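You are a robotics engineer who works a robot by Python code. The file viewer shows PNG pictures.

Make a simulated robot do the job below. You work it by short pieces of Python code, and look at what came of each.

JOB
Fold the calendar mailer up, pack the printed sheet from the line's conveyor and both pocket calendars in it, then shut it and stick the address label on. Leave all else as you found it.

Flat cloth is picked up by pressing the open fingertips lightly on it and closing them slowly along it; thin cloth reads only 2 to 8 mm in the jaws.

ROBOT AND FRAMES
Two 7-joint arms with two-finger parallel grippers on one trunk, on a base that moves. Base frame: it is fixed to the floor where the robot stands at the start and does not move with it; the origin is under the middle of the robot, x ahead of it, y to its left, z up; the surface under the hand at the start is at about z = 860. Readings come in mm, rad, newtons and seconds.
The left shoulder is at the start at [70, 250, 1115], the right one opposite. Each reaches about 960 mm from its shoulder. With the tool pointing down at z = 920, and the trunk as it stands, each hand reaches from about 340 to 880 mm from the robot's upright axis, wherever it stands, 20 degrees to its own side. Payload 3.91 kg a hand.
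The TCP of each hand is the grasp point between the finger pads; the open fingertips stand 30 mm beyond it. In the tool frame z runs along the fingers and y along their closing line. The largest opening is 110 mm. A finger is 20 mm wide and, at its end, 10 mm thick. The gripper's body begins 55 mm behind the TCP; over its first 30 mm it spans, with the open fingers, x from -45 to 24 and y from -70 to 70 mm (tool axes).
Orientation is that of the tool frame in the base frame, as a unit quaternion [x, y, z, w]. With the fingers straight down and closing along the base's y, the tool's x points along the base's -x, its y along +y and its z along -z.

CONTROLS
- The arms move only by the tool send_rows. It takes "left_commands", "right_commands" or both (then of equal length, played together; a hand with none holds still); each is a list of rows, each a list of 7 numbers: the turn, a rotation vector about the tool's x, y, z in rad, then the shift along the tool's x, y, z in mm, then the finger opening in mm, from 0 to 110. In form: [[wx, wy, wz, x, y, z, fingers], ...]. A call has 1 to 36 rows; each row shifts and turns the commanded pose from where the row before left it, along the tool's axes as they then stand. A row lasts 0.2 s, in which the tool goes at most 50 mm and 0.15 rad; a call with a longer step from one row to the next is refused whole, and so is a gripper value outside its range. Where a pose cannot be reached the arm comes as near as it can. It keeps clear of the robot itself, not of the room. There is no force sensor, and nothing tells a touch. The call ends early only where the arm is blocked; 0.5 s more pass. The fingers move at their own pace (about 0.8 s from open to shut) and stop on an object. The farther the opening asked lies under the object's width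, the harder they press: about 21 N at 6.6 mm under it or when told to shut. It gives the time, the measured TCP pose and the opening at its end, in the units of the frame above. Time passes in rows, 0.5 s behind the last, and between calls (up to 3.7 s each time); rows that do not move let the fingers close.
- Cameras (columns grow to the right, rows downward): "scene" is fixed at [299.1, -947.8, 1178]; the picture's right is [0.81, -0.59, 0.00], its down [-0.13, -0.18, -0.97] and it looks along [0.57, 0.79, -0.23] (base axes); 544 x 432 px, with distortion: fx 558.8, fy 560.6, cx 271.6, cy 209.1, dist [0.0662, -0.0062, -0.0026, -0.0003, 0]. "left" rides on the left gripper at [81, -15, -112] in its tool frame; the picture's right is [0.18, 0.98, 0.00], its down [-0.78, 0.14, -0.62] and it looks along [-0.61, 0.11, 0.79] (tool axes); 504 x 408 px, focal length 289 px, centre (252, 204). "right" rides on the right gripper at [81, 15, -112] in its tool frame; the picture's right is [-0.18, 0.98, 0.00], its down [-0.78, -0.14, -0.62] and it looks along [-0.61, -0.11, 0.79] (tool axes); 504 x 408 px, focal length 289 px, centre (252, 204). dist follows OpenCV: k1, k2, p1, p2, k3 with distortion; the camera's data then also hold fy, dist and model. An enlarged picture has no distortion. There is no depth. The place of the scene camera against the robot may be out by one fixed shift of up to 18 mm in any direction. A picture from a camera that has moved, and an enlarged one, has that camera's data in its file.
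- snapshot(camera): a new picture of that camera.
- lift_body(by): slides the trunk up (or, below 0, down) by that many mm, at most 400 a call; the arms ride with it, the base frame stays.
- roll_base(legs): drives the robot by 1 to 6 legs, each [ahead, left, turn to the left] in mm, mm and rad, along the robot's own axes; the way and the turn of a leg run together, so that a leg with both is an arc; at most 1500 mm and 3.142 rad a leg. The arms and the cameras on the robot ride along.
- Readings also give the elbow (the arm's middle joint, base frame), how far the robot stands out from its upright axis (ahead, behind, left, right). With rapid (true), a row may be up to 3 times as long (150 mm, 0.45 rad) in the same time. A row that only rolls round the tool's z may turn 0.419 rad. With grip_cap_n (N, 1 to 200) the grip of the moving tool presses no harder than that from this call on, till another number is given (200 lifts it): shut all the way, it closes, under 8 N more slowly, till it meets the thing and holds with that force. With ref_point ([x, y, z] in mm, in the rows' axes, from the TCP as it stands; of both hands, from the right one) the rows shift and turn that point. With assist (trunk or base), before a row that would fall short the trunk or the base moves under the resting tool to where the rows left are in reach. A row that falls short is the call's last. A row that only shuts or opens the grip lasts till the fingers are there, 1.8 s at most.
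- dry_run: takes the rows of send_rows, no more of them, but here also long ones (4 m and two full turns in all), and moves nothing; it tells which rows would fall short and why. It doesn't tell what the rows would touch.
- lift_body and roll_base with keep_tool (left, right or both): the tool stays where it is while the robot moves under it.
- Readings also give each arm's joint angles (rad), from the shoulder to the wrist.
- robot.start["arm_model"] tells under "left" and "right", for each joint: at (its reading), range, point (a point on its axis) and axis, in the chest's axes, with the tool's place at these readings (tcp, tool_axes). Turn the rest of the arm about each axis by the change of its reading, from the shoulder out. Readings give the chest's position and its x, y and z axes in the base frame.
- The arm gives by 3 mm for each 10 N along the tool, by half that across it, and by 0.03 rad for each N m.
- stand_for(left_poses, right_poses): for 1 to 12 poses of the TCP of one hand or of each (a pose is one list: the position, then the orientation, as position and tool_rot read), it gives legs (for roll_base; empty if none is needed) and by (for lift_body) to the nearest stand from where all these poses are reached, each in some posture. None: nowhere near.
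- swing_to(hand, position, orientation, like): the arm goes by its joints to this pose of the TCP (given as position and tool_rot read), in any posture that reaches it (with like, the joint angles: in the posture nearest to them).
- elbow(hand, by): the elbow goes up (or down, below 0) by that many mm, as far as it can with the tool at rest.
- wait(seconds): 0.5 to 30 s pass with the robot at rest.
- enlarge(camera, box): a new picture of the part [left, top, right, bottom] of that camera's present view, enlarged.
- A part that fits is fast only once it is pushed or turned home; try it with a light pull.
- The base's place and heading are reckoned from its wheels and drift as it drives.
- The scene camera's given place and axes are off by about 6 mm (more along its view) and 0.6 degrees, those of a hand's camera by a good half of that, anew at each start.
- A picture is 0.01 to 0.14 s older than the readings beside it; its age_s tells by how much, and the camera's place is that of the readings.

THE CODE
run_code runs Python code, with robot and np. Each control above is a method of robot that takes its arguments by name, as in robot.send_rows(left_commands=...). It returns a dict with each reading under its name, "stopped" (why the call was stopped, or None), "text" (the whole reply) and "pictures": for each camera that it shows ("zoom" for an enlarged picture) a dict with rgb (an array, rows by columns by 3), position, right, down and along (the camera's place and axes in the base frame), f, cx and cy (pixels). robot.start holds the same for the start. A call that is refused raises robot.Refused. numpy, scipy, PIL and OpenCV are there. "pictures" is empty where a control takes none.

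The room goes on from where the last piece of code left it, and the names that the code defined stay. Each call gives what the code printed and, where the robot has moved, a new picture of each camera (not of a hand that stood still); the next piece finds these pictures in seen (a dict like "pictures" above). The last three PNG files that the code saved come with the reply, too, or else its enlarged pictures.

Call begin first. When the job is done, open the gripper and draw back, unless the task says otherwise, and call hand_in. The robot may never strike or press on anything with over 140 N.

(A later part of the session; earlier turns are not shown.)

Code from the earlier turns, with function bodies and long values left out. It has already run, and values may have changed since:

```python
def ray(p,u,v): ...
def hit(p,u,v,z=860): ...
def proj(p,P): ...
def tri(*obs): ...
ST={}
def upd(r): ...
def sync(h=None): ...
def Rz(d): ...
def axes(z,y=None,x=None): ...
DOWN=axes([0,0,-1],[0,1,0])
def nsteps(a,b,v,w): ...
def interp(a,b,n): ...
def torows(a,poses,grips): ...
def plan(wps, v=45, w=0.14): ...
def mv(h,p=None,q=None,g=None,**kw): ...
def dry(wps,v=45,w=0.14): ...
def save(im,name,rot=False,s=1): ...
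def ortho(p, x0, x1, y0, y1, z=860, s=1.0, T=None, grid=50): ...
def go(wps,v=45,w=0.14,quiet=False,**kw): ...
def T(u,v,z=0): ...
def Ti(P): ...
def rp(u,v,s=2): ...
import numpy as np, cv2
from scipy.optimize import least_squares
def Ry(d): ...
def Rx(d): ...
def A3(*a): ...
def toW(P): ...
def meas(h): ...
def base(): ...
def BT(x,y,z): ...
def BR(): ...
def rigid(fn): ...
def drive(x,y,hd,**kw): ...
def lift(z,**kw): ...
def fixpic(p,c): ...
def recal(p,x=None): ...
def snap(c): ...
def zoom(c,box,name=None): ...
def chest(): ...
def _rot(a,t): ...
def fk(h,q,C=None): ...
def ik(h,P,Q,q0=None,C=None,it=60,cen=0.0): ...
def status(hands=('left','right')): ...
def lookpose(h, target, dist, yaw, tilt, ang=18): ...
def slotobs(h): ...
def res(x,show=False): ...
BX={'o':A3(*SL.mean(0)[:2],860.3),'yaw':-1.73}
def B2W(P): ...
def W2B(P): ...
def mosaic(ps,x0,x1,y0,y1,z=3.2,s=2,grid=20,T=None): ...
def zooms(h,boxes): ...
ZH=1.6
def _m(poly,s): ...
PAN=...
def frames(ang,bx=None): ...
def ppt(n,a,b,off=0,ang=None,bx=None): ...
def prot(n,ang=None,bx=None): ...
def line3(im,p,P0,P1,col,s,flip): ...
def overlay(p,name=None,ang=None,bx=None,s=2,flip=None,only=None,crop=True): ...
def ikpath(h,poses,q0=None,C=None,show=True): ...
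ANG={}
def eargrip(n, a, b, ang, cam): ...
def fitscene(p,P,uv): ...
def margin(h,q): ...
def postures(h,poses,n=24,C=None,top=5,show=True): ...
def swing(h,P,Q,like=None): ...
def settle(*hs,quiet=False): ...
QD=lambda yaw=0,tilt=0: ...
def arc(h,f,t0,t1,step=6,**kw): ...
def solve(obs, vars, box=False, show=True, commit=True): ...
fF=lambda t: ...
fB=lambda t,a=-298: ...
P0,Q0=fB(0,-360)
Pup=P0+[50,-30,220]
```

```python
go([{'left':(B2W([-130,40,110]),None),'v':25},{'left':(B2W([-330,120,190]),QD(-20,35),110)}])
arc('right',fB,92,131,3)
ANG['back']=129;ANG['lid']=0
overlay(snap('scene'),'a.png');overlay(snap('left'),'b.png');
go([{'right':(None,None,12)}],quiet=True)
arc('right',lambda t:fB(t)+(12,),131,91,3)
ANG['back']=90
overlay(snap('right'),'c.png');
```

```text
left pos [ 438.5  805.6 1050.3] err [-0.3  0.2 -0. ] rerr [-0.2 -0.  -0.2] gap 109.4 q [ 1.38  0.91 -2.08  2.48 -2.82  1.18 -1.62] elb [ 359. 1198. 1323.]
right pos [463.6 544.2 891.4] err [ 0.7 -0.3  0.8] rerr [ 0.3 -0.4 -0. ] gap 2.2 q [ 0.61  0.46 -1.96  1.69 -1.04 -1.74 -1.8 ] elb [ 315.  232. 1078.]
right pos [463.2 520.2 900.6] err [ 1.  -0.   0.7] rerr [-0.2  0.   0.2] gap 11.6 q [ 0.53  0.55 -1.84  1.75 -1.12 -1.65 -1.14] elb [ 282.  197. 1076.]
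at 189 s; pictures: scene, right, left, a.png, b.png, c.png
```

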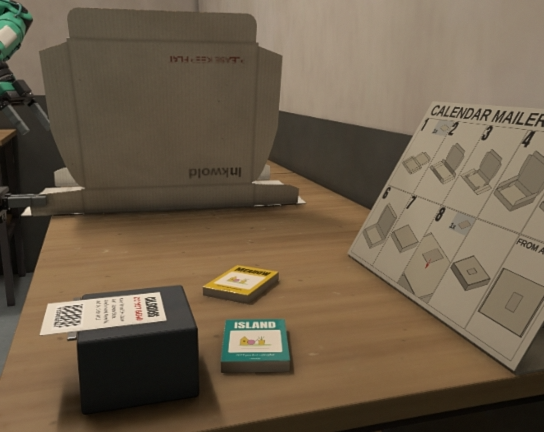

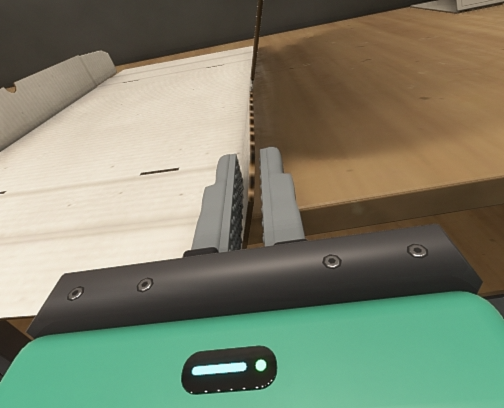

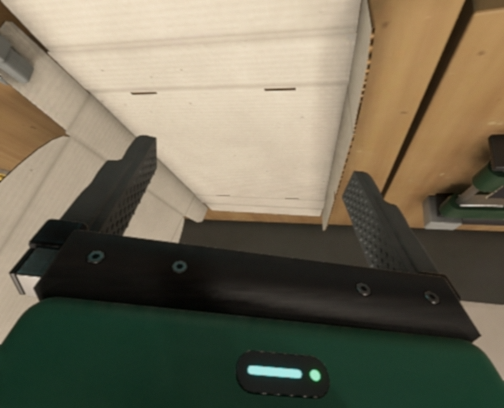

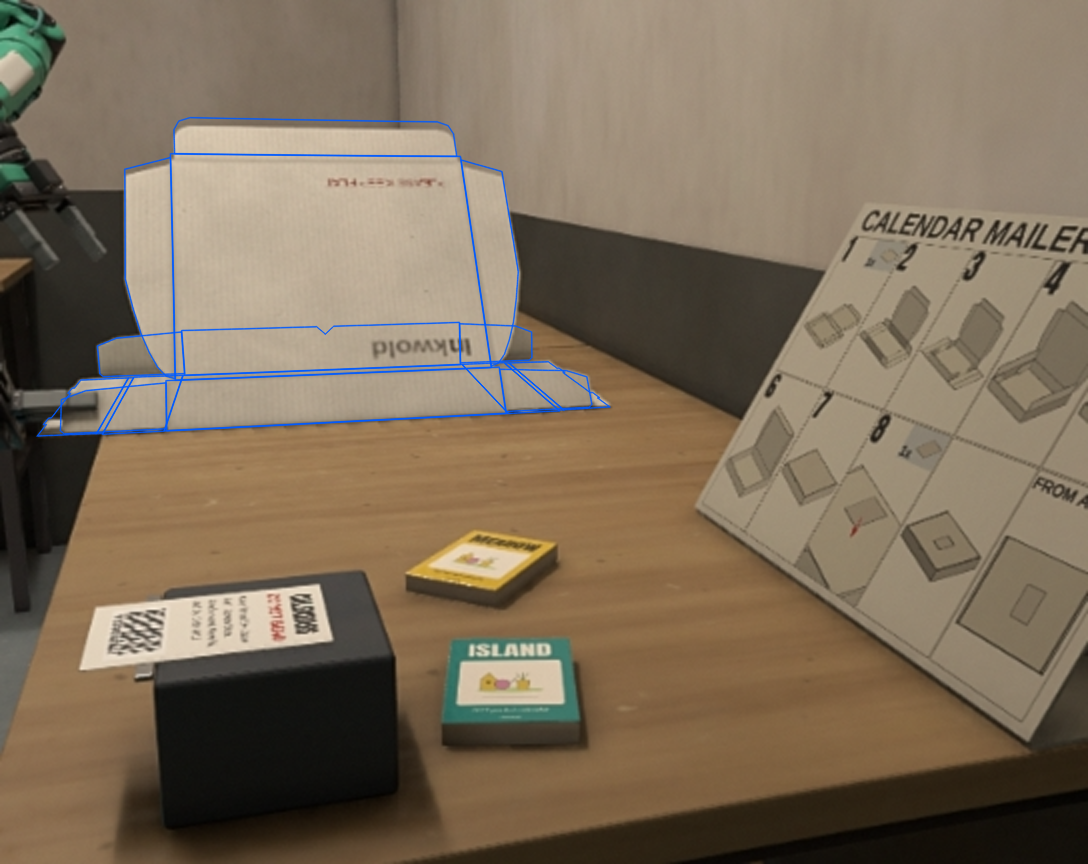

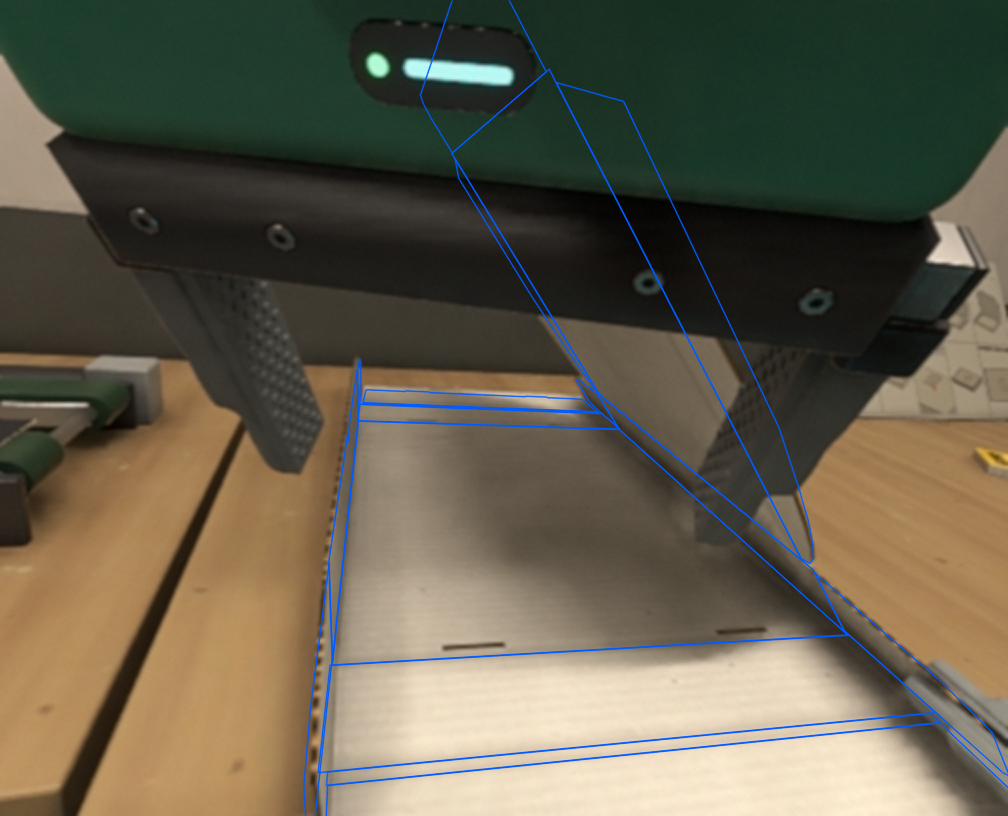

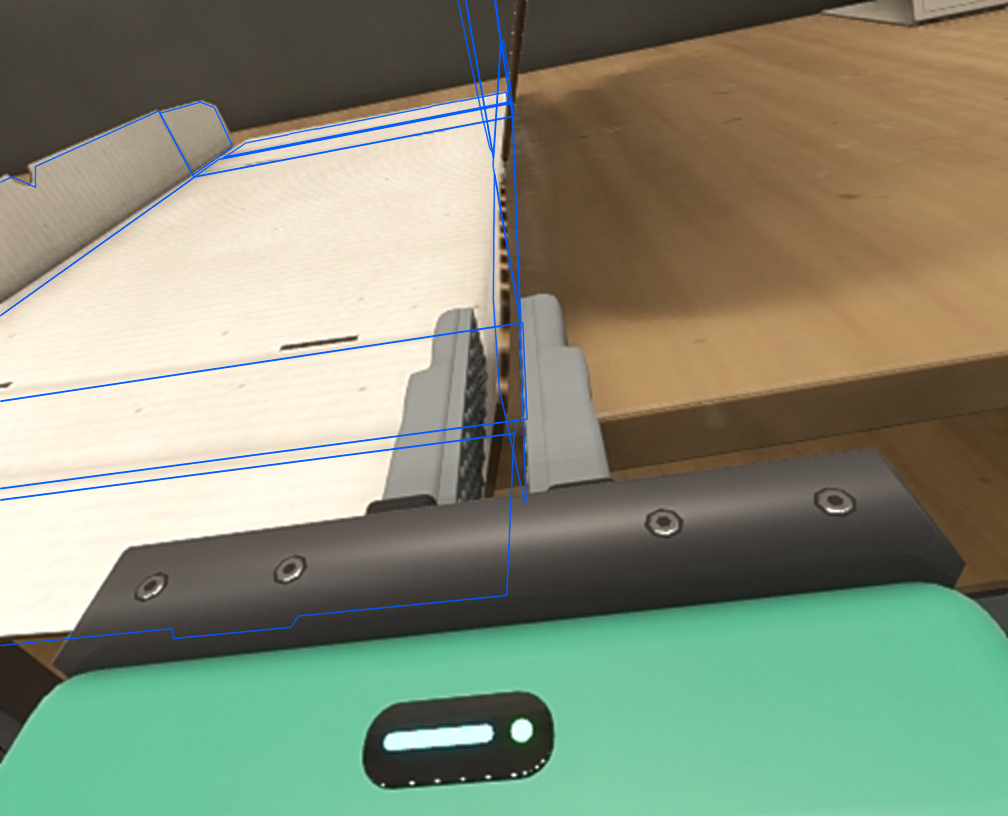

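```python
go([{'right':(None,None,50)},{'right':fB(90,-370),'v':20},{'right':(B2W([-390,-165,110]),None,110)}],quiet=True)
SLB=[(-192.9,-88),(-192.9,88),(192.9,88),(192.9,-88)]
def findslot(h,i,full=None,w=42):
    full=full or snap(h)
    u,v=proj(full,B2W([*SLB[i],3.2]))[0]
    u0=int(np.clip(u-w,0,504-2*w));v0=int(np.clip(v-w*0.81,0,408-w*1.62))
    z=zoom(h,[u0,v0,u0+2*w,v0+int(w*1.62)])
    g=cv2.GaussianBlur(z['rgb'].astype('f4').mean(2),(0,0),1);bg=cv2.morphologyEx(g,cv2.MORPH_CLOSE,np.ones((61,61)))
    n,lab,st,ce=cv2.connectedComponentsWithStats((g/bg<0.76).astype('u1'))
    e=proj(z,B2W([*SLB[i],3.2]))[0];L=np.linalg.norm(np.diff(proj(z,B2W([[SLB[i][0],SLB[i][1]-18.5,3],[SLB[i][0],SLB[i][1]+18.5,3]])),axis=0))
    c=[j for j in range(1,n) if st[j,4]>120 and 0.75*L<np.hypot(st[j,2],st[j,3])<1.35*L]
    if not c: print('slot',i,'not found');return None
    j=min(c,key=lambda j:np.linalg.norm(ce[j]-e))
    return (z,'floor',*SLB[i],*(ce[j]+0.5),1.6)
def locate(h,idx,**kw):
    full=snap(h);o=[findslot(h,i,full,**kw) for i in idx];o=[x for x in o if x]
    if len(o)>=2: solve(o,[],box=True)
    return o
locate('left',[0,1,2,3])
ANG['back']=80
pR=snap('right');overlay(pR,'a.png');ps=snap('scene');overlay(ps,'b.png');
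```

```text
{} [773.4 682.  860.3] -3.46 res [0.8 0.6 1.8 1.4]
at 191 s; pictures: scene, right, a.png, b.png
```

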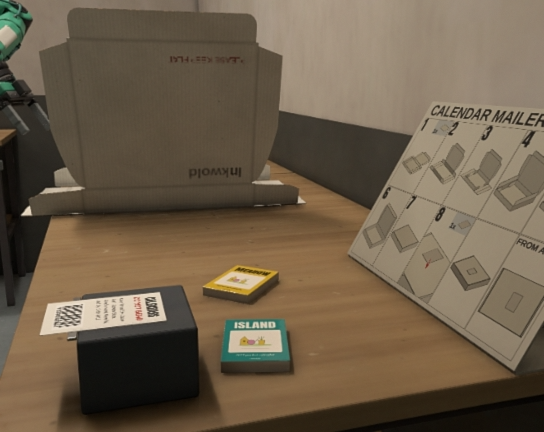

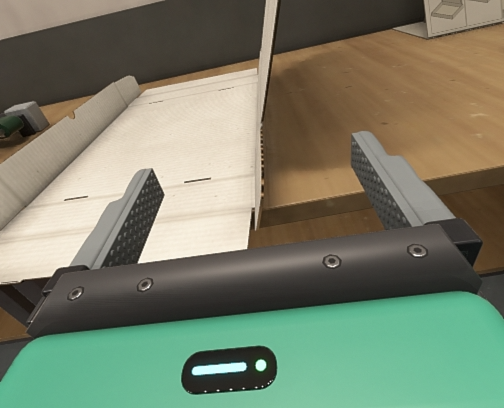

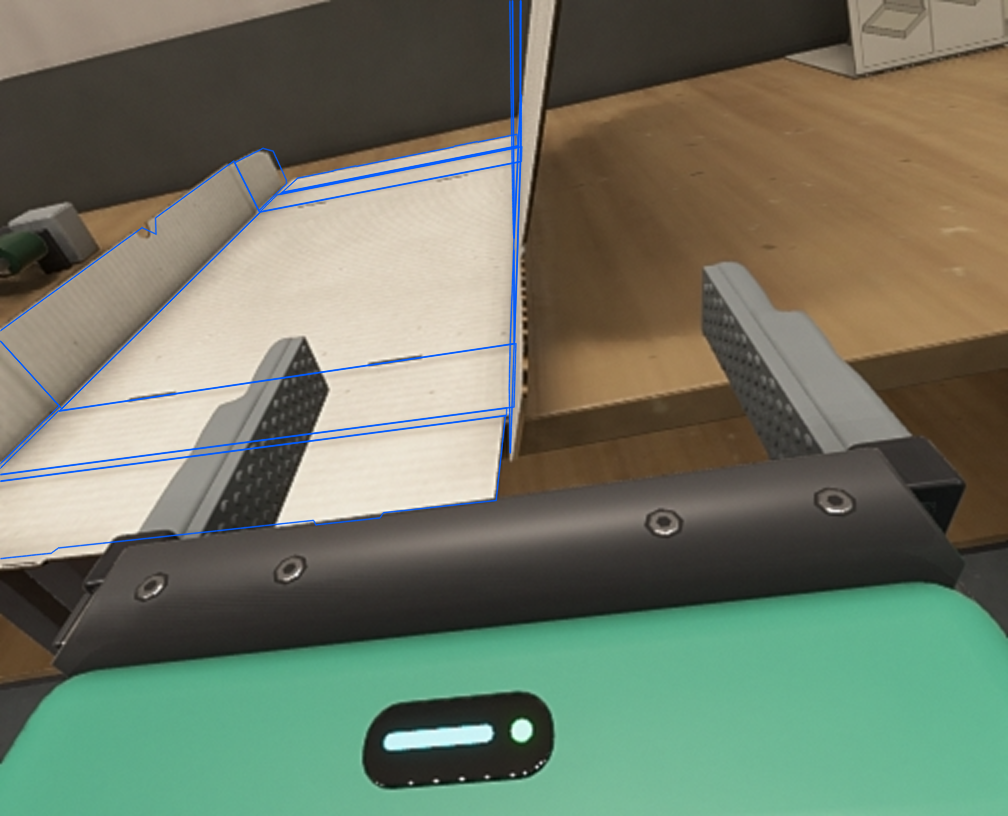

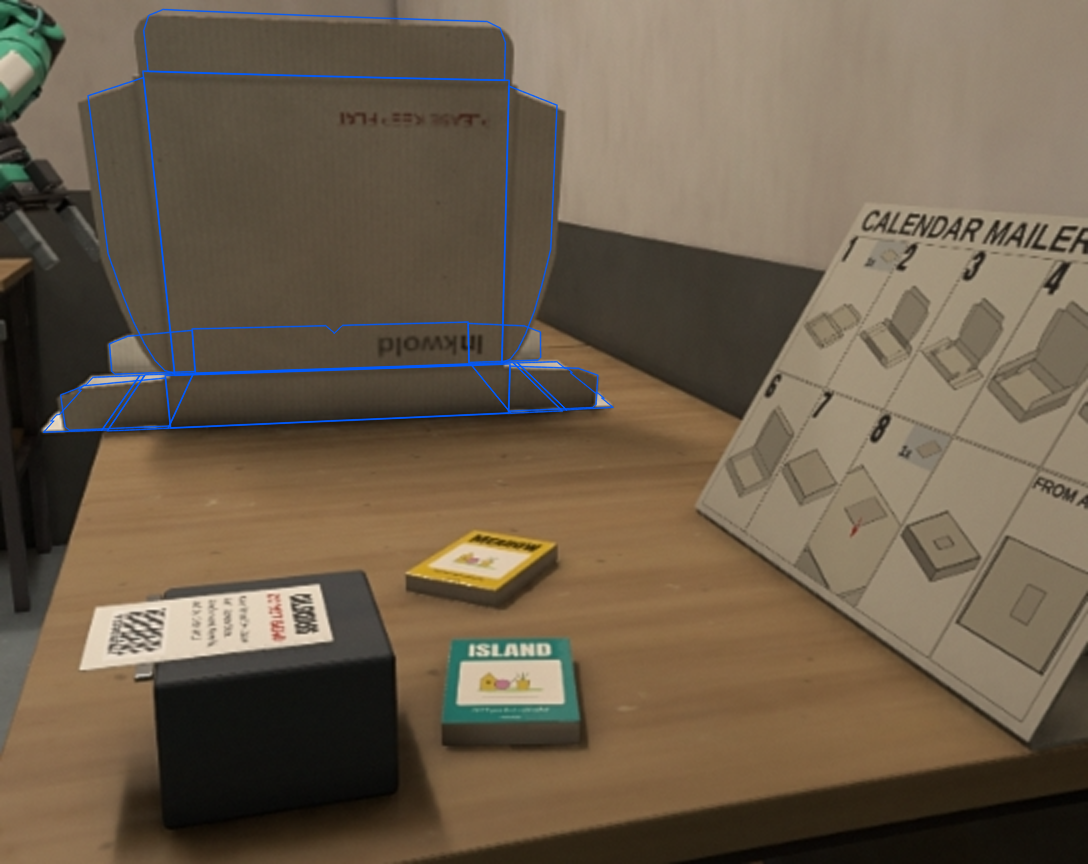

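```python
solve([(ps,'lf',240,-528,565/2,111/2),(ps,'ln',-240,-528,79/2,102/2),(pR,'ebn',-306,-210,526/2,385/2),(pR,'back',-196,-229,523/2,250/2)],['back','lid'])
solve([(pR,'eff',281,220,258/2,151/2),(pR,'front',0,217,146/2,238/2)],['front'])
overlay(pR,'a.png')
QL=QD(0,40)
tip=lambda P,Q:np.array(P,float)-Q.apply([0,0,30])
print(ikpath('left',[(tip(B2W([-185,80,9]),QL),QL)]))
```

```text
{'back': np.float64(73.7), 'lid': np.float64(0.5)} [773.4 682.  860.3] -3.46 res [1.3 3.1 2.8 2.9]
{'front': np.float64(77.4)} [773.4 682.  860.3] -3.46 res [1.8 1.9]
[ 1.51  0.27 -2.55  1.83 -2.84  1.   -0.81] 3.8 1.6 elb [ 491.  991. 1341.]
(array([ 1.507,  0.27 , -2.546,  1.826, -2.842,  1.003, -0.809]), (np.float64(3.7833228946957242), np.float64(1.5969735930465498)))
at 191 s; pictures: a.png
```

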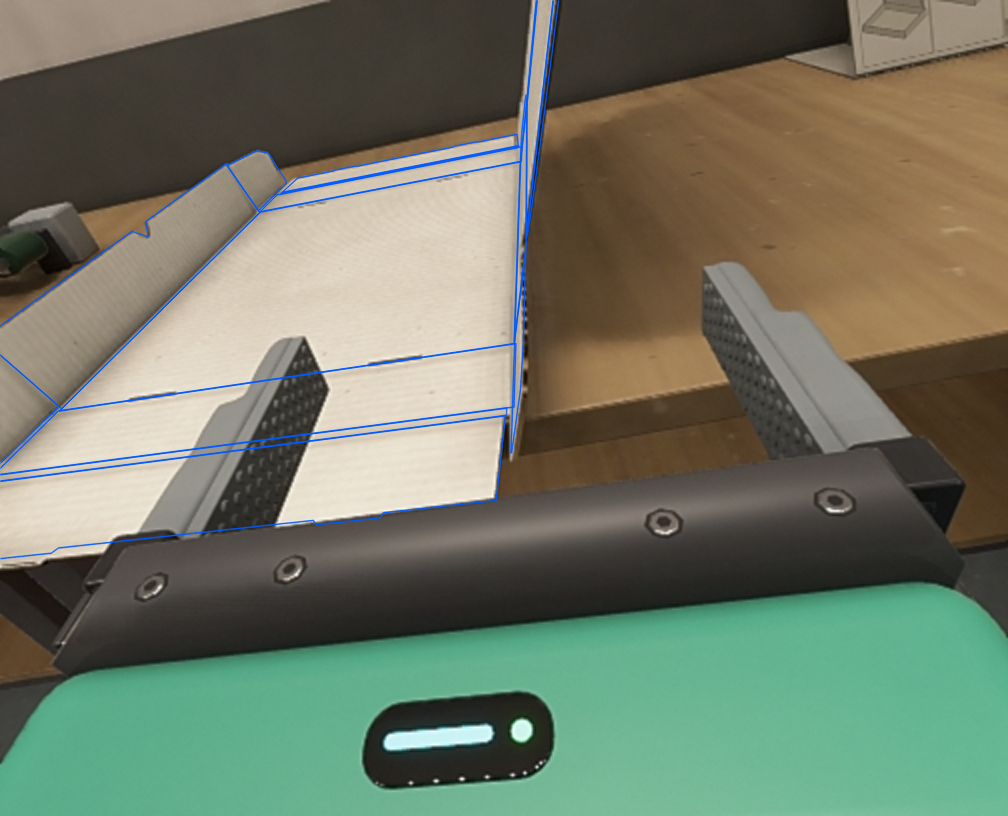

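```python
ims=[]
for k in range(3):
    z1=zoom('left',[320,0,404,130]);z2=zoom('right',[225,0,325,130])
    ims.append(np.vstack([overlay(z1,s=1,only=['front','efn','eff']),overlay(z2,s=1,flip=False,only=['back','ln','lf','ebn'])]));print(ST['clock'])
    if k<2: upd(robot.wait(seconds=25))
save(np.hstack(ims),'a.png')
```

```text
191.0
216.0
241.0
at 241 s; pictures: scene, right, a.png
```

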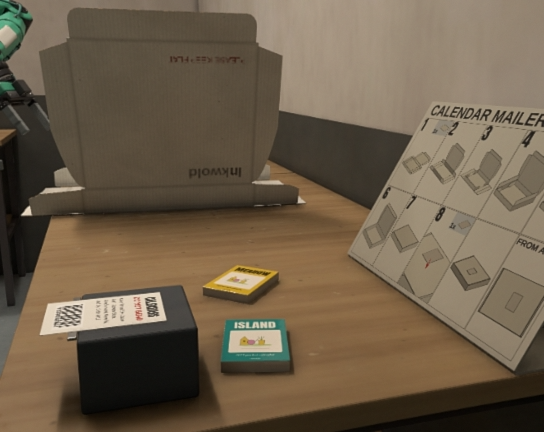

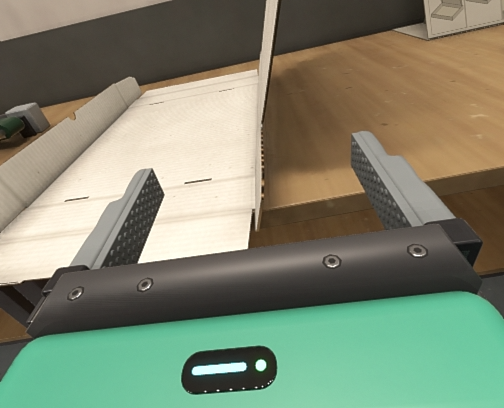

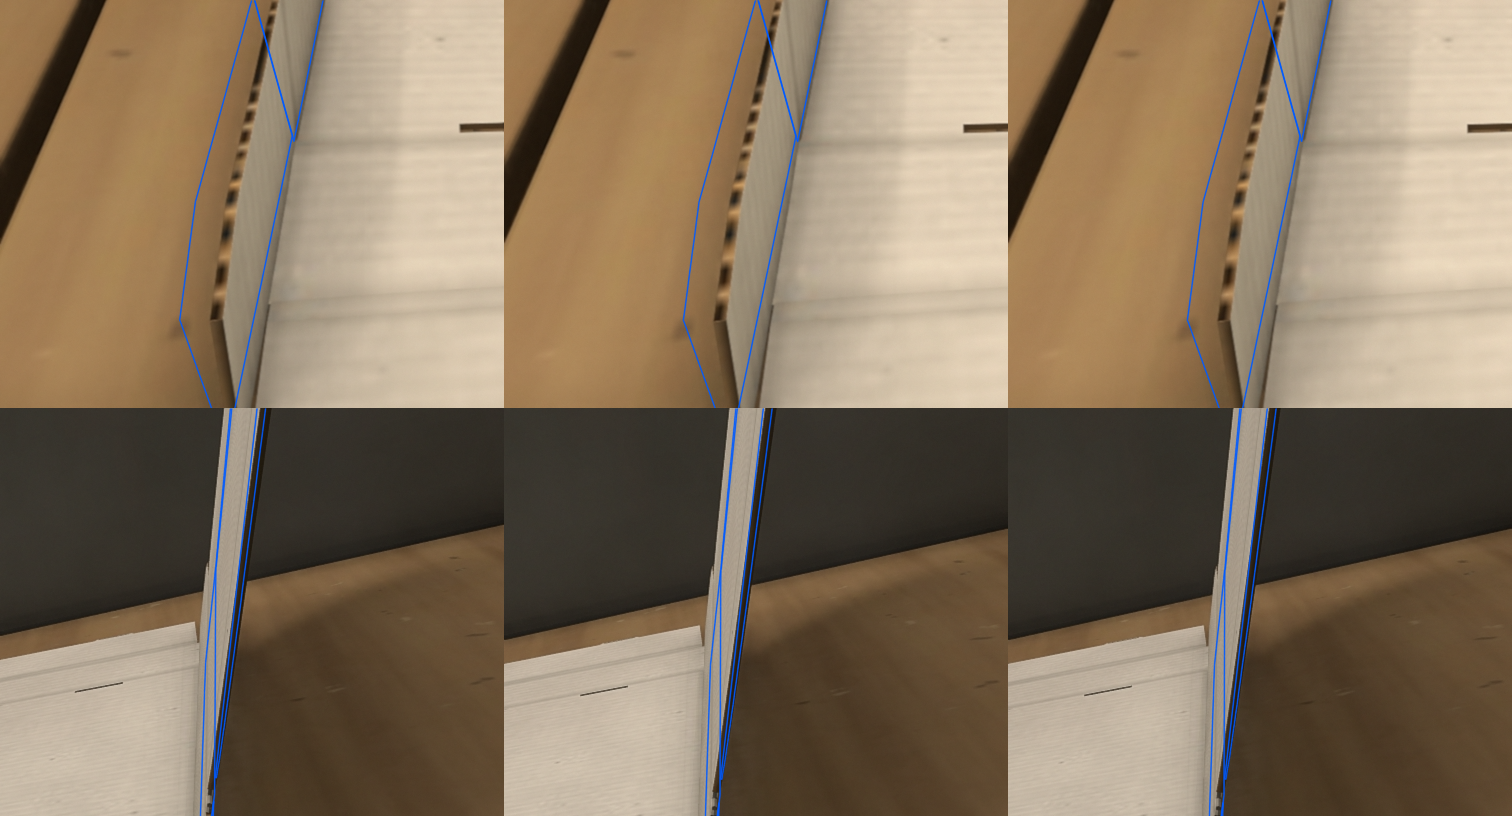

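```python
ANG['front']=85.5
fB=lambda t,a=-290:eargrip('ebn',a,-204,{'back':t},-1)
go([{'right':fB(74,-360)+(24,),'v':25},{'right':fB(74),'v':15},{'right':(None,None,0)}])
arc('right',fB,74,135,3)
ANG['back']=135;ANG['lid']=3
overlay(snap('scene'),'a.png');overlay(snap('left'),'b.png');
arc('right',fB,135,90,3)
go([{'right':(None,None,10)},{'right':(None,None,20)},{'right':(None,None,50)},{'right':fB(90,-370),'v':20},{'right':(B2W([-380,-165,90]),None,110)}],quiet=True)
upd(robot.wait(seconds=2))
locate('left',[0,1,2,3])
ANG['back']=88;ANG['lid']=0
pR=snap('right');overlay(pR,'c.png');
```

```text
right pos [473.3 525.3 899.2] err [-0.1  1.3 -0.2] rerr [0.2 0.3 0.1] gap 2.1 q [ 0.42  0.55 -1.67  1.73 -1.17 -1.56 -0.9 ] elb [ 250.  201. 1058.]
right pos [474.6 561.6 889.3] err [-1.  -0.7 -0.2] rerr [ 0.6 -0.   0.1] gap 2.1 q [ 0.51  0.44 -1.79  1.65 -1.09 -1.66 -1.93] elb [ 289.  237. 1055.]
right pos [473.3 536.5 900.2] err [-0.7  1.8 -0.7] rerr [ 0.1 -0.1 -0.3] gap 2.2 q [ 0.45  0.52 -1.7   1.72 -1.15 -1.6  -1.18] elb [ 263.  213. 1057.]
{} [772.1 681.3 860.3] -3.07 res [0.9 0.6 1.9 1.5]
at 257 s; pictures: scene, right, a.png, b.png, c.png
```

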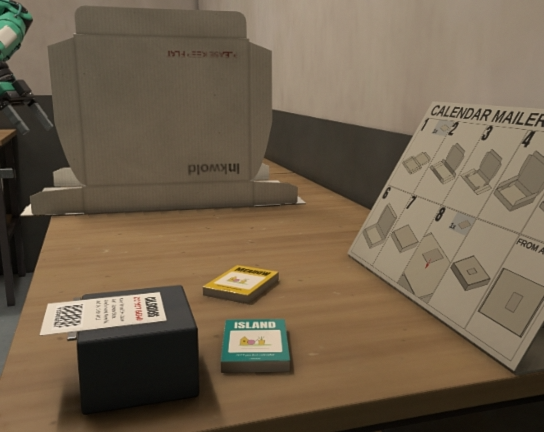

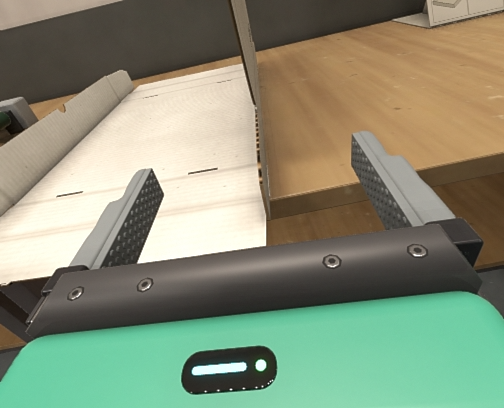

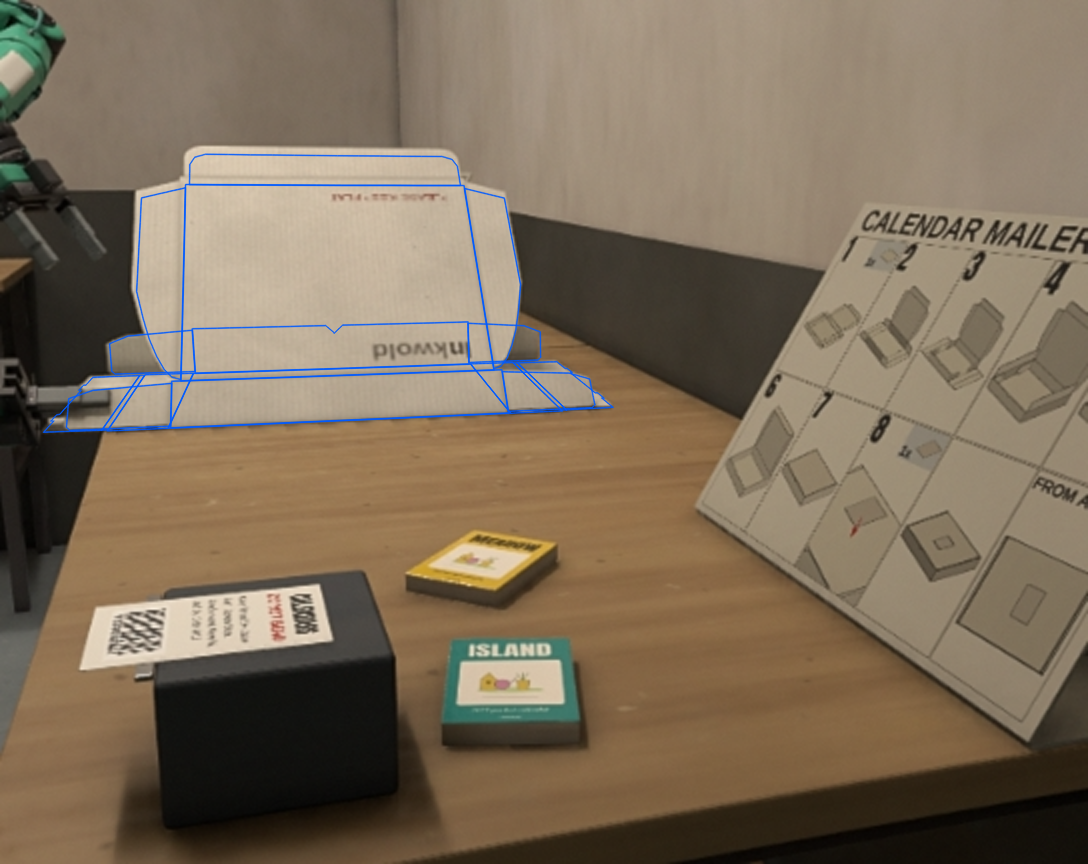

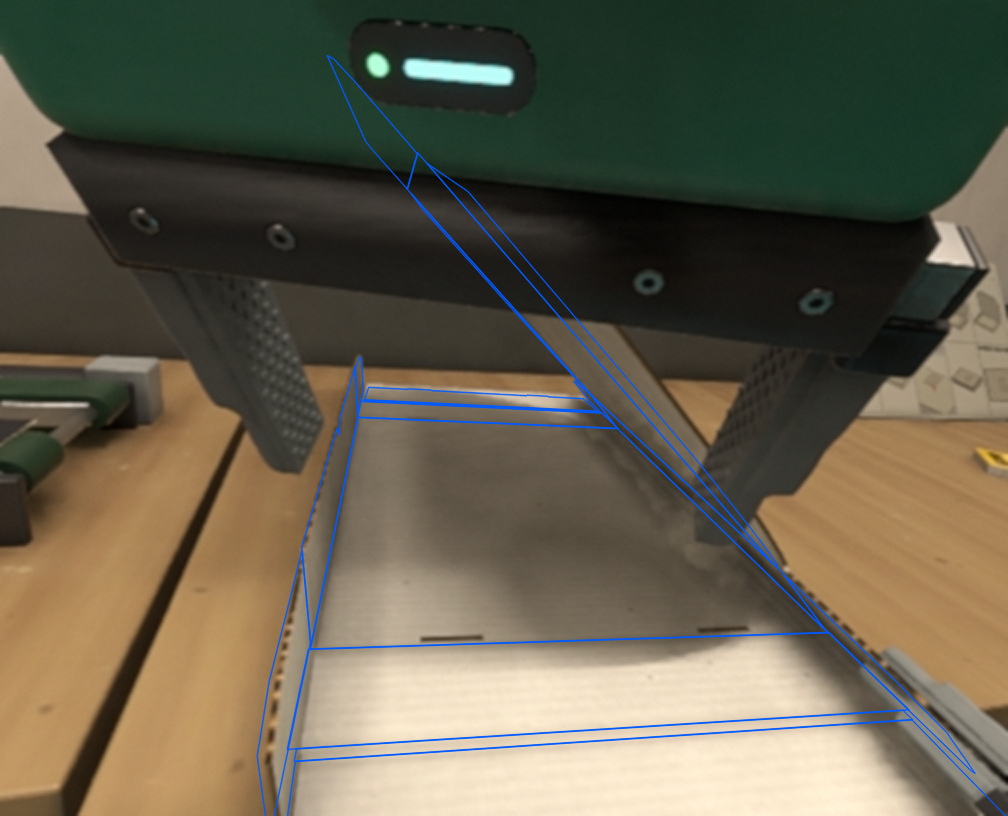

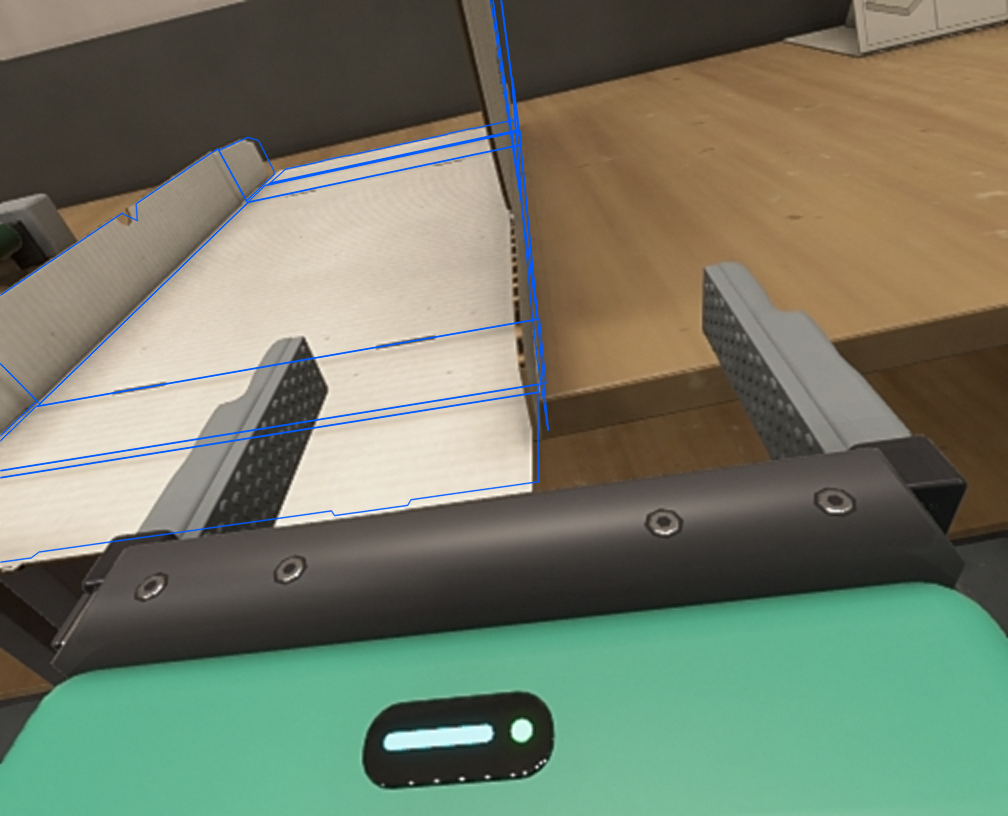

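```python
lib=r'''
from matplotlib.path import Path as _Path
''' if False else r'''
def _samples(poly,d=5):
    P=np.array(poly,'f4');out=[]
    for i in range(len(P)):
        n=max(2,int(np.linalg.norm(P[i]-P[i-1])/3));out+=list(np.linspace(P[i-1],P[i],n))
    for x in np.arange(P[:,0].min(),P[:,0].max(),d):
        for y in np.arange(P[:,1].min(),P[:,1].max(),d):
            if cv2.pointPolygonTest(P,(float(x),float(y)),False)>0: out.append((x,y))
    o=np.array(out);return np.c_[o,np.full(len(o),ZH)]
SAMP={n:_samples(v[3],8) for n,v in PAN.items()}
def parts(h,g):
    cy=-15 if h=='left' else 15;o=g/2
    return {'tip+':((-10,o,8),(10,o+10,30)),'tip-':((-10,-o-10,8),(10,-o,30)),'sh+':((-11,o,-55),(11,o+15,8)),'sh-':((-11,-o-15,-55),(11,-o,8)),
     'body':((-25,-70,-110),(25,70,-55)),'lump':((-45,-40,-102),(-24,40,-55)),'wrist':((-36,-36,-230),(36,36,-110)),'cam':((70,cy-18,-142),(110,cy+18,-102)),'brk':((30,cy-10,-135),(72,cy+10,-115))}
def _sdf(X,lo,hi):
    lo=np.array(lo);hi=np.array(hi);d=np.abs(X-(lo+hi)/2)-(hi-lo)/2
    return np.linalg.norm(np.maximum(d,0),axis=1)+np.minimum(d.max(1),0)
def corners(lo,hi): return np.array([[x,y,z] for x in(lo[0],hi[0]) for y in(lo[1],hi[1]) for z in(lo[2],hi[2])],float)
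def clear(h,P,Q,g,ang=None,bx=None,lim=12,skip=()):
    F=frames(ANG if ang is None else ang,bx);M=Q.as_matrix();out={};pr=parts(h,g)
    for n in PAN:
        X=((SAMP[n]@F[n][0].T+F[n][1])-P)@M
        if np.linalg.norm(X-[0,0,-90],axis=1).min()>190: continue
        for k,(lo,hi) in pr.items():
            d=_sdf(X,lo,hi).min()-1.5
            if d<lim and (k[:2],n) not in skip and n not in skip: out[k+':'+n]=round(float(d),1)
    for k,(lo,hi) in pr.items():
        c=corners(lo,hi)@M.T+P;c=c[c[:,0]>TEDGE(c[:,1])-3]
        if len(c) and c[:,2].min()-860.3<min(lim,5): out[k+':table']=round(float(c[:,2].min()-860.3),1)
    return out
def TEDGE(v): return 490-(np.array(v)-920)*0.0245
def handgap(PL,QL,gl,PR,QR,gr):
    best=(1e9,None)
    for k,(lo,hi) in parts('left',gl).items():
        G=np.stack(np.meshgrid(*[np.linspace(lo[i],hi[i],7) for i in range(3)]),-1).reshape(-1,3)
        X=QR.inv().apply(QL.apply(G)+PL-PR)
        for k2,(lo2,hi2) in parts('right',gr).items():
            d=_sdf(X,lo2,hi2).min()
            if d<best[0]: best=(round(float(d),1),k+':'+k2)
    return best
def QT(yaw=0,tilt=0,roll=0): return Rz(yaw)*Ry(-tilt)*Rz(180+roll)*DOWN
def tip(P,Q): return np.array(P,float)-Q.apply([0,0,30])
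def tp(P,Q): return (tip(P,Q),Q)
'''
open('lib3.py','w').write(lib);exec(lib)
ANG.update(back=91,lid=0,front=85.5)
def earpush(n,t,yaw,tilt,r=88,zt=26,gap=0.0):
    # closed fingers against the ear's outer face at fold angle t
    an=dict(ANG);an[n]=t;s=1 if n[-1]=='f' else -1;sb=1 if n[1]=='f' else -1
    Q=QT(yaw,tilt);M,tt=frames(an)[n];nrm=-M[:,2]
    C=ppt(n,s*(196+r),sb*(165+zt),0,an)
    P=tip(C+nrm*40,Q)
    for k in range(8):
        X=((SAMP[n]@M.T+tt)-P)@Q.as_matrix();pr=parts('left',0)
        d=min(_sdf(X,*pr[j]).min() for j in('tip+','tip-','sh+','sh-'))-1.5
        P=P-nrm*(d-gap)
    return P,Q,an
for t in(0,20,45,70,90,110,133):
    P,Q,an=earpush('ebn',t,BX['yaw']-35*t/133,35-10*t/133)
    print(t,W2B(P+Q.apply([0,0,30])).round(0),clear('right',P,Q,0,an,skip=[('ti','ebn'),('sh','ebn')],lim=20),ik('right',P,Q)[0].round(2))
```

```text
0 [-284. -181.   28.] {} [ 0.51  0.66 -1.4   2.1   0.01 -1.46 -1.66]
20 [-284. -148.   27.] {'tip+:in': 18.7, 'tip-:in': 18.7} [ 0.46  0.53 -1.32  2.04 -0.01 -1.58 -1.66]
45 [-266. -111.   27.] {'tip+:tn': 19.0, 'tip-:tn': 18.6, 'tip+:in': 18.3, 'tip-:in': 18.5, 'cam:ln': 15.9} [ 0.44  0.37 -1.23  1.93 -0.01 -1.67 -1.66]
70 [-236.  -86.   26.] {'tip+:sn': 18.2, 'tip-:sn': 18.5} [ 0.45  0.25 -1.15  1.79 -0.   -1.72 -1.65]
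90 [-208.  -77.   26.] {'tip+:sn': 18.4, 'tip-:sn': 18.2} [ 0.48  0.19 -1.09  1.69  0.02 -1.73 -1.64]
110 [-176.  -78.   26.] {'tip+:floor': 18.6, 'tip-:floor': 18.6} [ 0.52  0.14 -1.03  1.58  0.05 -1.73 -1.62]
133 [-144.  -93.   26.] {'tip+:floor': 19.2, 'tip-:floor': 19.1, 'cam:lid': 15.6, 'body:ln': 19.1} [ 0.56  0.13 -0.97  1.49  0.09 -1.72 -1.59]
at 257 s; pictures: none, as the robot has not moved
```

```python
def armclear(h,q,ang=None,bx=None):
    pts=fk(h,q)[2];E,Wr=pts[3],pts[5];F=frames(ANG if ang is None else ang,bx);best=(1e9,'')
    for n in PAN:
        X=SAMP[n]@F[n][0].T+F[n][1];t=np.clip((X-E)@(Wr-E)/((Wr-E)@(Wr-E)),0,1)
        d=(np.linalg.norm(X-E-t[:,None]*(Wr-E),axis=1)-(60-15*t)).min()
        if d<best[0]: best=(round(float(d)),n)
    return best
def check(h,seq,g,skip=(),lim=15,q=None,other=None):
    for e in seq:
        P,Q=e[0],e[1];an=e[2] if len(e)>2 else None
        q,er,ea=ik(h,P,Q,q,cen=0.05)
        print(W2B(P+Q.apply([0,0,30])).round(0),clear(h,P,Q,g,an,skip=skip,lim=lim),'arm',armclear(h,q,an),q.round(2),'' if er<2 and ea<1 else 'FAIL %.0f %.0f'%(er,ea),'' if other is None else (handgap(P,Q,g,*other) if h=='left' else handgap(*other,P,Q,g)))
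    return q
HL=tp(B2W([-140,105,3]),QT(BX['yaw']-10,15,0))
print(postures('left',[HL]))
check('left',[HL],0,skip=[('ti','floor')],q=[0.8,0.6,-1.6,1.8,0,-1.4,-1.6])
fE=lambda t:earpush('ebn',t,BX['yaw']-25*t/133,48,r=92)
check('right',[fE(t) for t in(0,20,45,70,90,110,133)],0,skip=[('ti','ebn'),('sh','ebn')],other=(*HL,0))
```

```text
0.67 elbz 1162 [ 0.87  0.58 -1.38  1.57  0.8  -1.18 -2.33] [ 0.87  0.58 -1.38  1.57  0.8  -1.18 -2.33]
0.52 elbz 1164 [ 0.88  0.58 -1.39  1.57 -2.34  1.17  0.82] [ 0.88  0.58 -1.39  1.57 -2.34  1.17  0.82]
0.3 elbz 1327 [ 1.46  0.45 -2.27  1.57  1.1  -0.71 -1.92] [ 1.46  0.45 -2.27  1.57  1.1  -0.71 -1.92]
0.17 elbz 1352 [ 1.53  0.38 -2.4   1.57 -2.    0.62  1.29] [ 1.53  0.38 -2.4   1.57 -2.    0.62  1.29]
0.05 elbz 1004 [ 0.24 -0.17 -0.04  1.57 -0.11 -1.56  2.96] [ 0.24 -0.17 -0.04  1.57 -0.11 -1.56  2.96]
[array([ 0.869,  0.583, -1.38 ,  1.568,  0.796, -1.18 , -2.329]), array([ 0.877,  0.584, -1.392,  1.568, -2.341,  1.174,  0.818]), array([ 1.457,  0.447, -2.267,  1.568,  1.1  , -0.71 , -1.922]), array([ 1.529,  0.384, -2.395,  1.568, -2.004,  0.621,  1.288]), array([ 0.243, -0.172, -0.041,  1.568, -0.113, -1.562,  2.956]), array([ 0.259, -0.381,  0.191,  1.568,  2.824,  1.513, -0.407])]
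[-140.  105.    3.] {'body:front': 12.8, 'tip+:table': 0.4, 'tip-:table': 0.4} arm (116, 'front') [ 1.01  0.59 -1.58  1.57  0.87 -1.09 -2.24]  
[-288. -181.   28.] {} arm (150, 'ebn') [ 0.44  0.66 -1.46  2.08 -0.34 -1.45 -1.56]  (201.6, 'body:body')
[-287. -145.   27.] {} arm (153, 'ebn') [ 0.42  0.53 -1.43  2.02 -0.35 -1.54 -1.57]  (168.8, 'body:body')
[-269. -107.   27.] {} arm (153, 'in') [ 0.42  0.39 -1.38  1.92 -0.35 -1.62 -1.58]  (124.7, 'body:body')
[-234.  -81.   26.] {} arm (129, 'ln') [ 0.44  0.28 -1.32  1.78 -0.34 -1.64 -1.58]  (75.1, 'body:body')
[-202.  -73.   26.] {} arm (106, 'ln') [ 0.47  0.22 -1.27  1.68 -0.33 -1.64 -1.58]  (43.4, 'body:body')
[-169.  -76.   26.] {} arm (81, 'ln') [ 0.5   0.18 -1.22  1.6  -0.31 -1.62 -1.58]  (30.1, 'body:body')
[-138.  -92.   26.] {} arm (54, 'ln') [ 0.52  0.17 -1.16  1.52 -0.3  -1.61 -1.57]  (26.9, 'body:body')
at 257 s; pictures: none, as the robot has not moved
```

```python
mv('left',[460,900,1120],None,0,quiet=True)
swing('left',[500,900,1100],QT(-10,30),[0.9,0.9,-1.5,2.2,0.3,-1.2,-2.0])
QH=QT(BX['yaw']-10,15,0)
e0=earpush('ebn',0,BX['yaw'],48,r=92,gap=12)
go([{'left':tp(B2W([-115,105,100]),QH),'right':(e0[0]+[-40,-10,60],e0[1],0)},{'left':tp(B2W([-115,105,12]),QH),'right':e0[:2],'v':25}])
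go([{'left':tp(B2W([-115,105,1.5]),QH),'v':10}])
overlay(snap('right'),'a.png',flip=False);overlay(snap('left'),'b.png',flip=False);
```

```text
left pos [ 500.1  900.1 1100. ] err [ 0.1  0.1 -0. ] rerr [-0.   0.1  0.1] gap 0.2 q [ 1.01  1.17 -1.36  2.39  0.73 -1.26 -2.02] elb [ 257. 1257. 1292.]
left pos [655.4 793.7 901.2] err [ 0.  -0.3 -0.1] rerr [0.2 0.  0.2] gap 0.2 q [ 0.97  0.57 -1.47  1.52  0.87 -1.14 -2.32] elb [ 391. 1091. 1189.]
right pos [451.6 506.4 907. ] err [-0.3  1.  -1.5] rerr [ 0.1 -0.2 -0.3] gap 0.0 q [ 0.42  0.69 -1.46  2.1  -0.35 -1.43 -1.55] elb [ 246.  156. 1092.]
left pos [656.9 793.6 893.5] err [ 1.6 -0.4  2.7] rerr [ 0.1 -0.1  0. ] gap 0.2 q [ 0.96  0.56 -1.47  1.5   0.86 -1.13 -2.32] elb [ 390. 1090. 1182.]
at 267 s; pictures: scene, right, left, a.png, b.png
```

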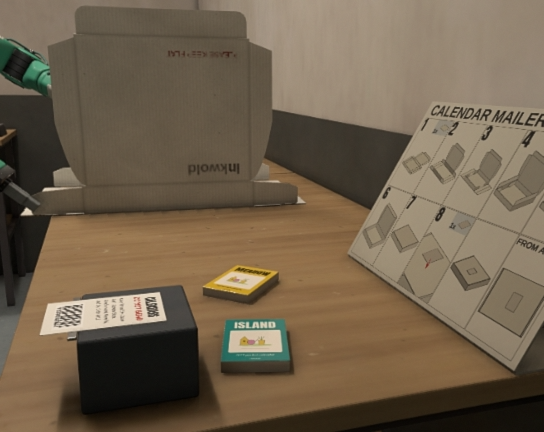

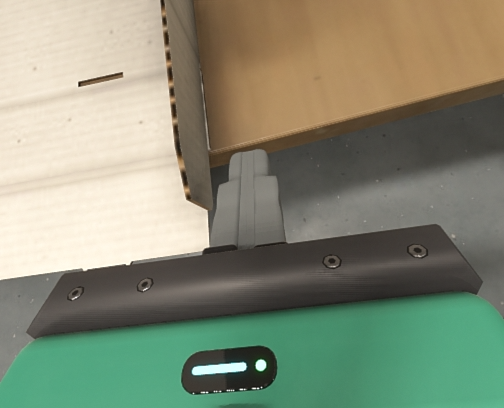

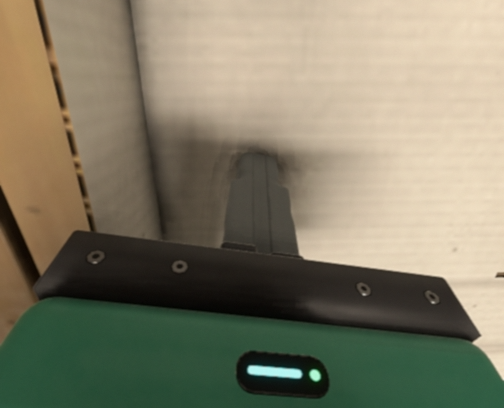

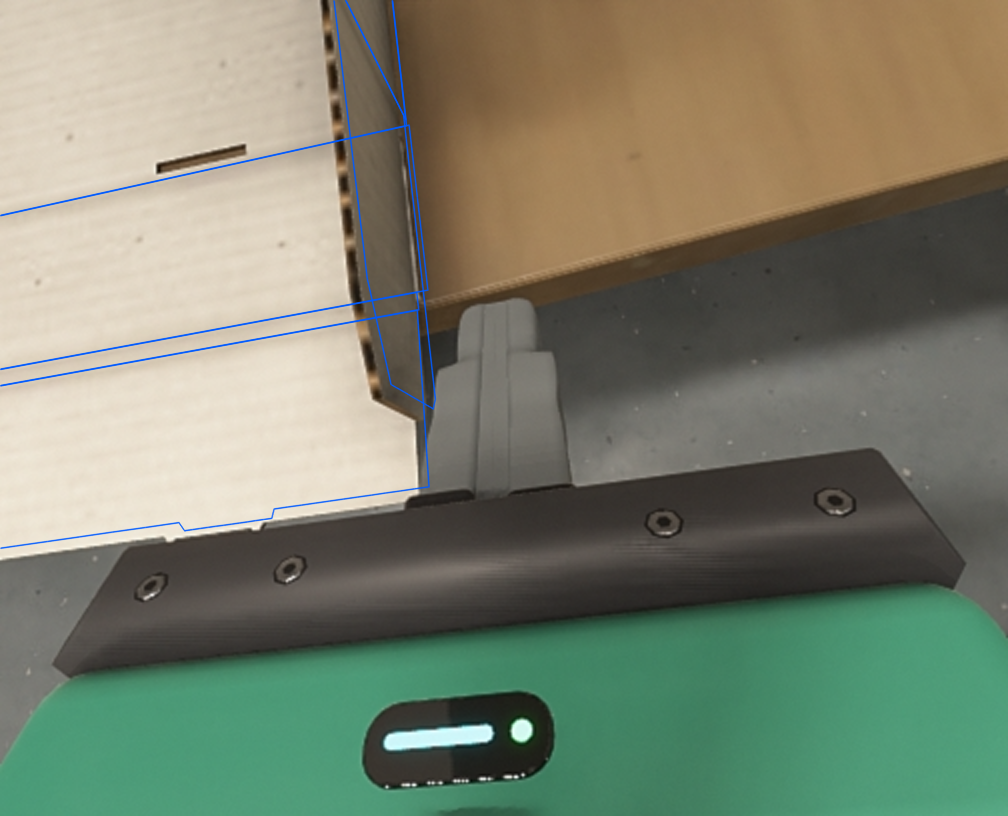

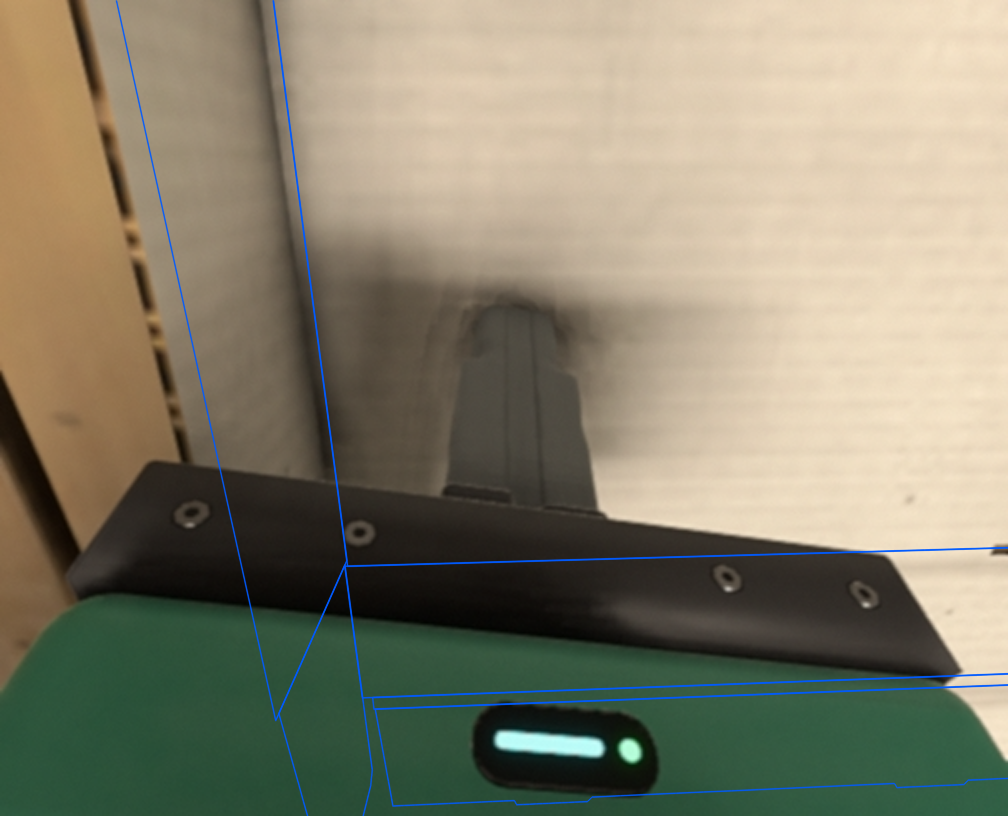

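```python
def solve(obs,vars,box=False,show=True,commit=True):
    # point obs: (pic,panel,a,b,u,v[,off]); line obs: (pic,panel,(a0,b0),(a1,b1),u,v[,off])
    def unpack(x):
        an=dict(ANG);an.update(zip(vars,[float(t) for t in x]));bx=dict(BX)
        if box: bx['o']=BX['o']+[x[-3],x[-2],0];bx['yaw']=BX['yaw']+x[-1]
        return an,bx
    def f(x):
        an,bx=unpack(x);out=[];F=frames(an,bx)
        for o in obs:
            M,t=F[o[1]];z=ZH+(o[6] if len(o)>6 else 0);c,d=ray(o[0],o[4],o[5])
            if isinstance(o[2],tuple):
                X0=M@A3(*o[2],z)+t;X1=M@A3(*o[3],z)+t;n=np.cross(d,X1-X0);n/=np.linalg.norm(n);e=n*(n@(X0-c));X=X0
            else:
                X=M@A3(o[2],o[3],z)+t;e=(X-c)-d*((X-c)@d)
            out+=list(e)
        return np.r_[out,(x-x0)*2e-2]
    x0=np.array([ANG.get(v,0) for v in vars]+([0,0,0] if box else []),float)
    s=least_squares(f,x0);an,bx=unpack(s.x)
    if show: print({v:round(an[v],1) for v in vars},bx['o'].round(1),round(bx['yaw'],2),'res',np.linalg.norm(s.fun[:3*len(obs)].reshape(-1,3),axis=1).round(1))
    if commit: ANG.update(an);BX.update(bx)
    return an,bx
pR=snap('right');pL=snap('left')
o=[(pR,'floor',-192.9,-88,202/2,159/2,1.6),(pR,'in',-330,-159,417/2,497/2,1.6),(pR,'in',(-330,0),(-330,-100),20/2,556/2,1.6),
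 (pR,'ebn',-306,-210,376/2,398/2),(pR,'ebn',(-196,-226),(-281,-220),330/2,40/2),
 (pL,'front',(-196,166.6),(196,166.6),262/2,10/2,1.6),(pL,'front',(-196,166.6),(196,166.6),325/2,460/2,1.6),(pL,'front',(-196,228),(196,228),82/2,10/2),(pL,'front',(-196,228),(196,228),180/2,440/2)]
solve(o,['back','front'],box=True)
overlay(pR,'a.png',flip=False);overlay(pL,'b.png',flip=False);
```

```text
{'back': 90.4, 'front': 83.3} [769.5 684.9 860.3] -3.12 res [1.1 0.2 1.  1.  0.7 0.3 0.  0.5 0.5]
at 267 s; pictures: a.png, b.png
```

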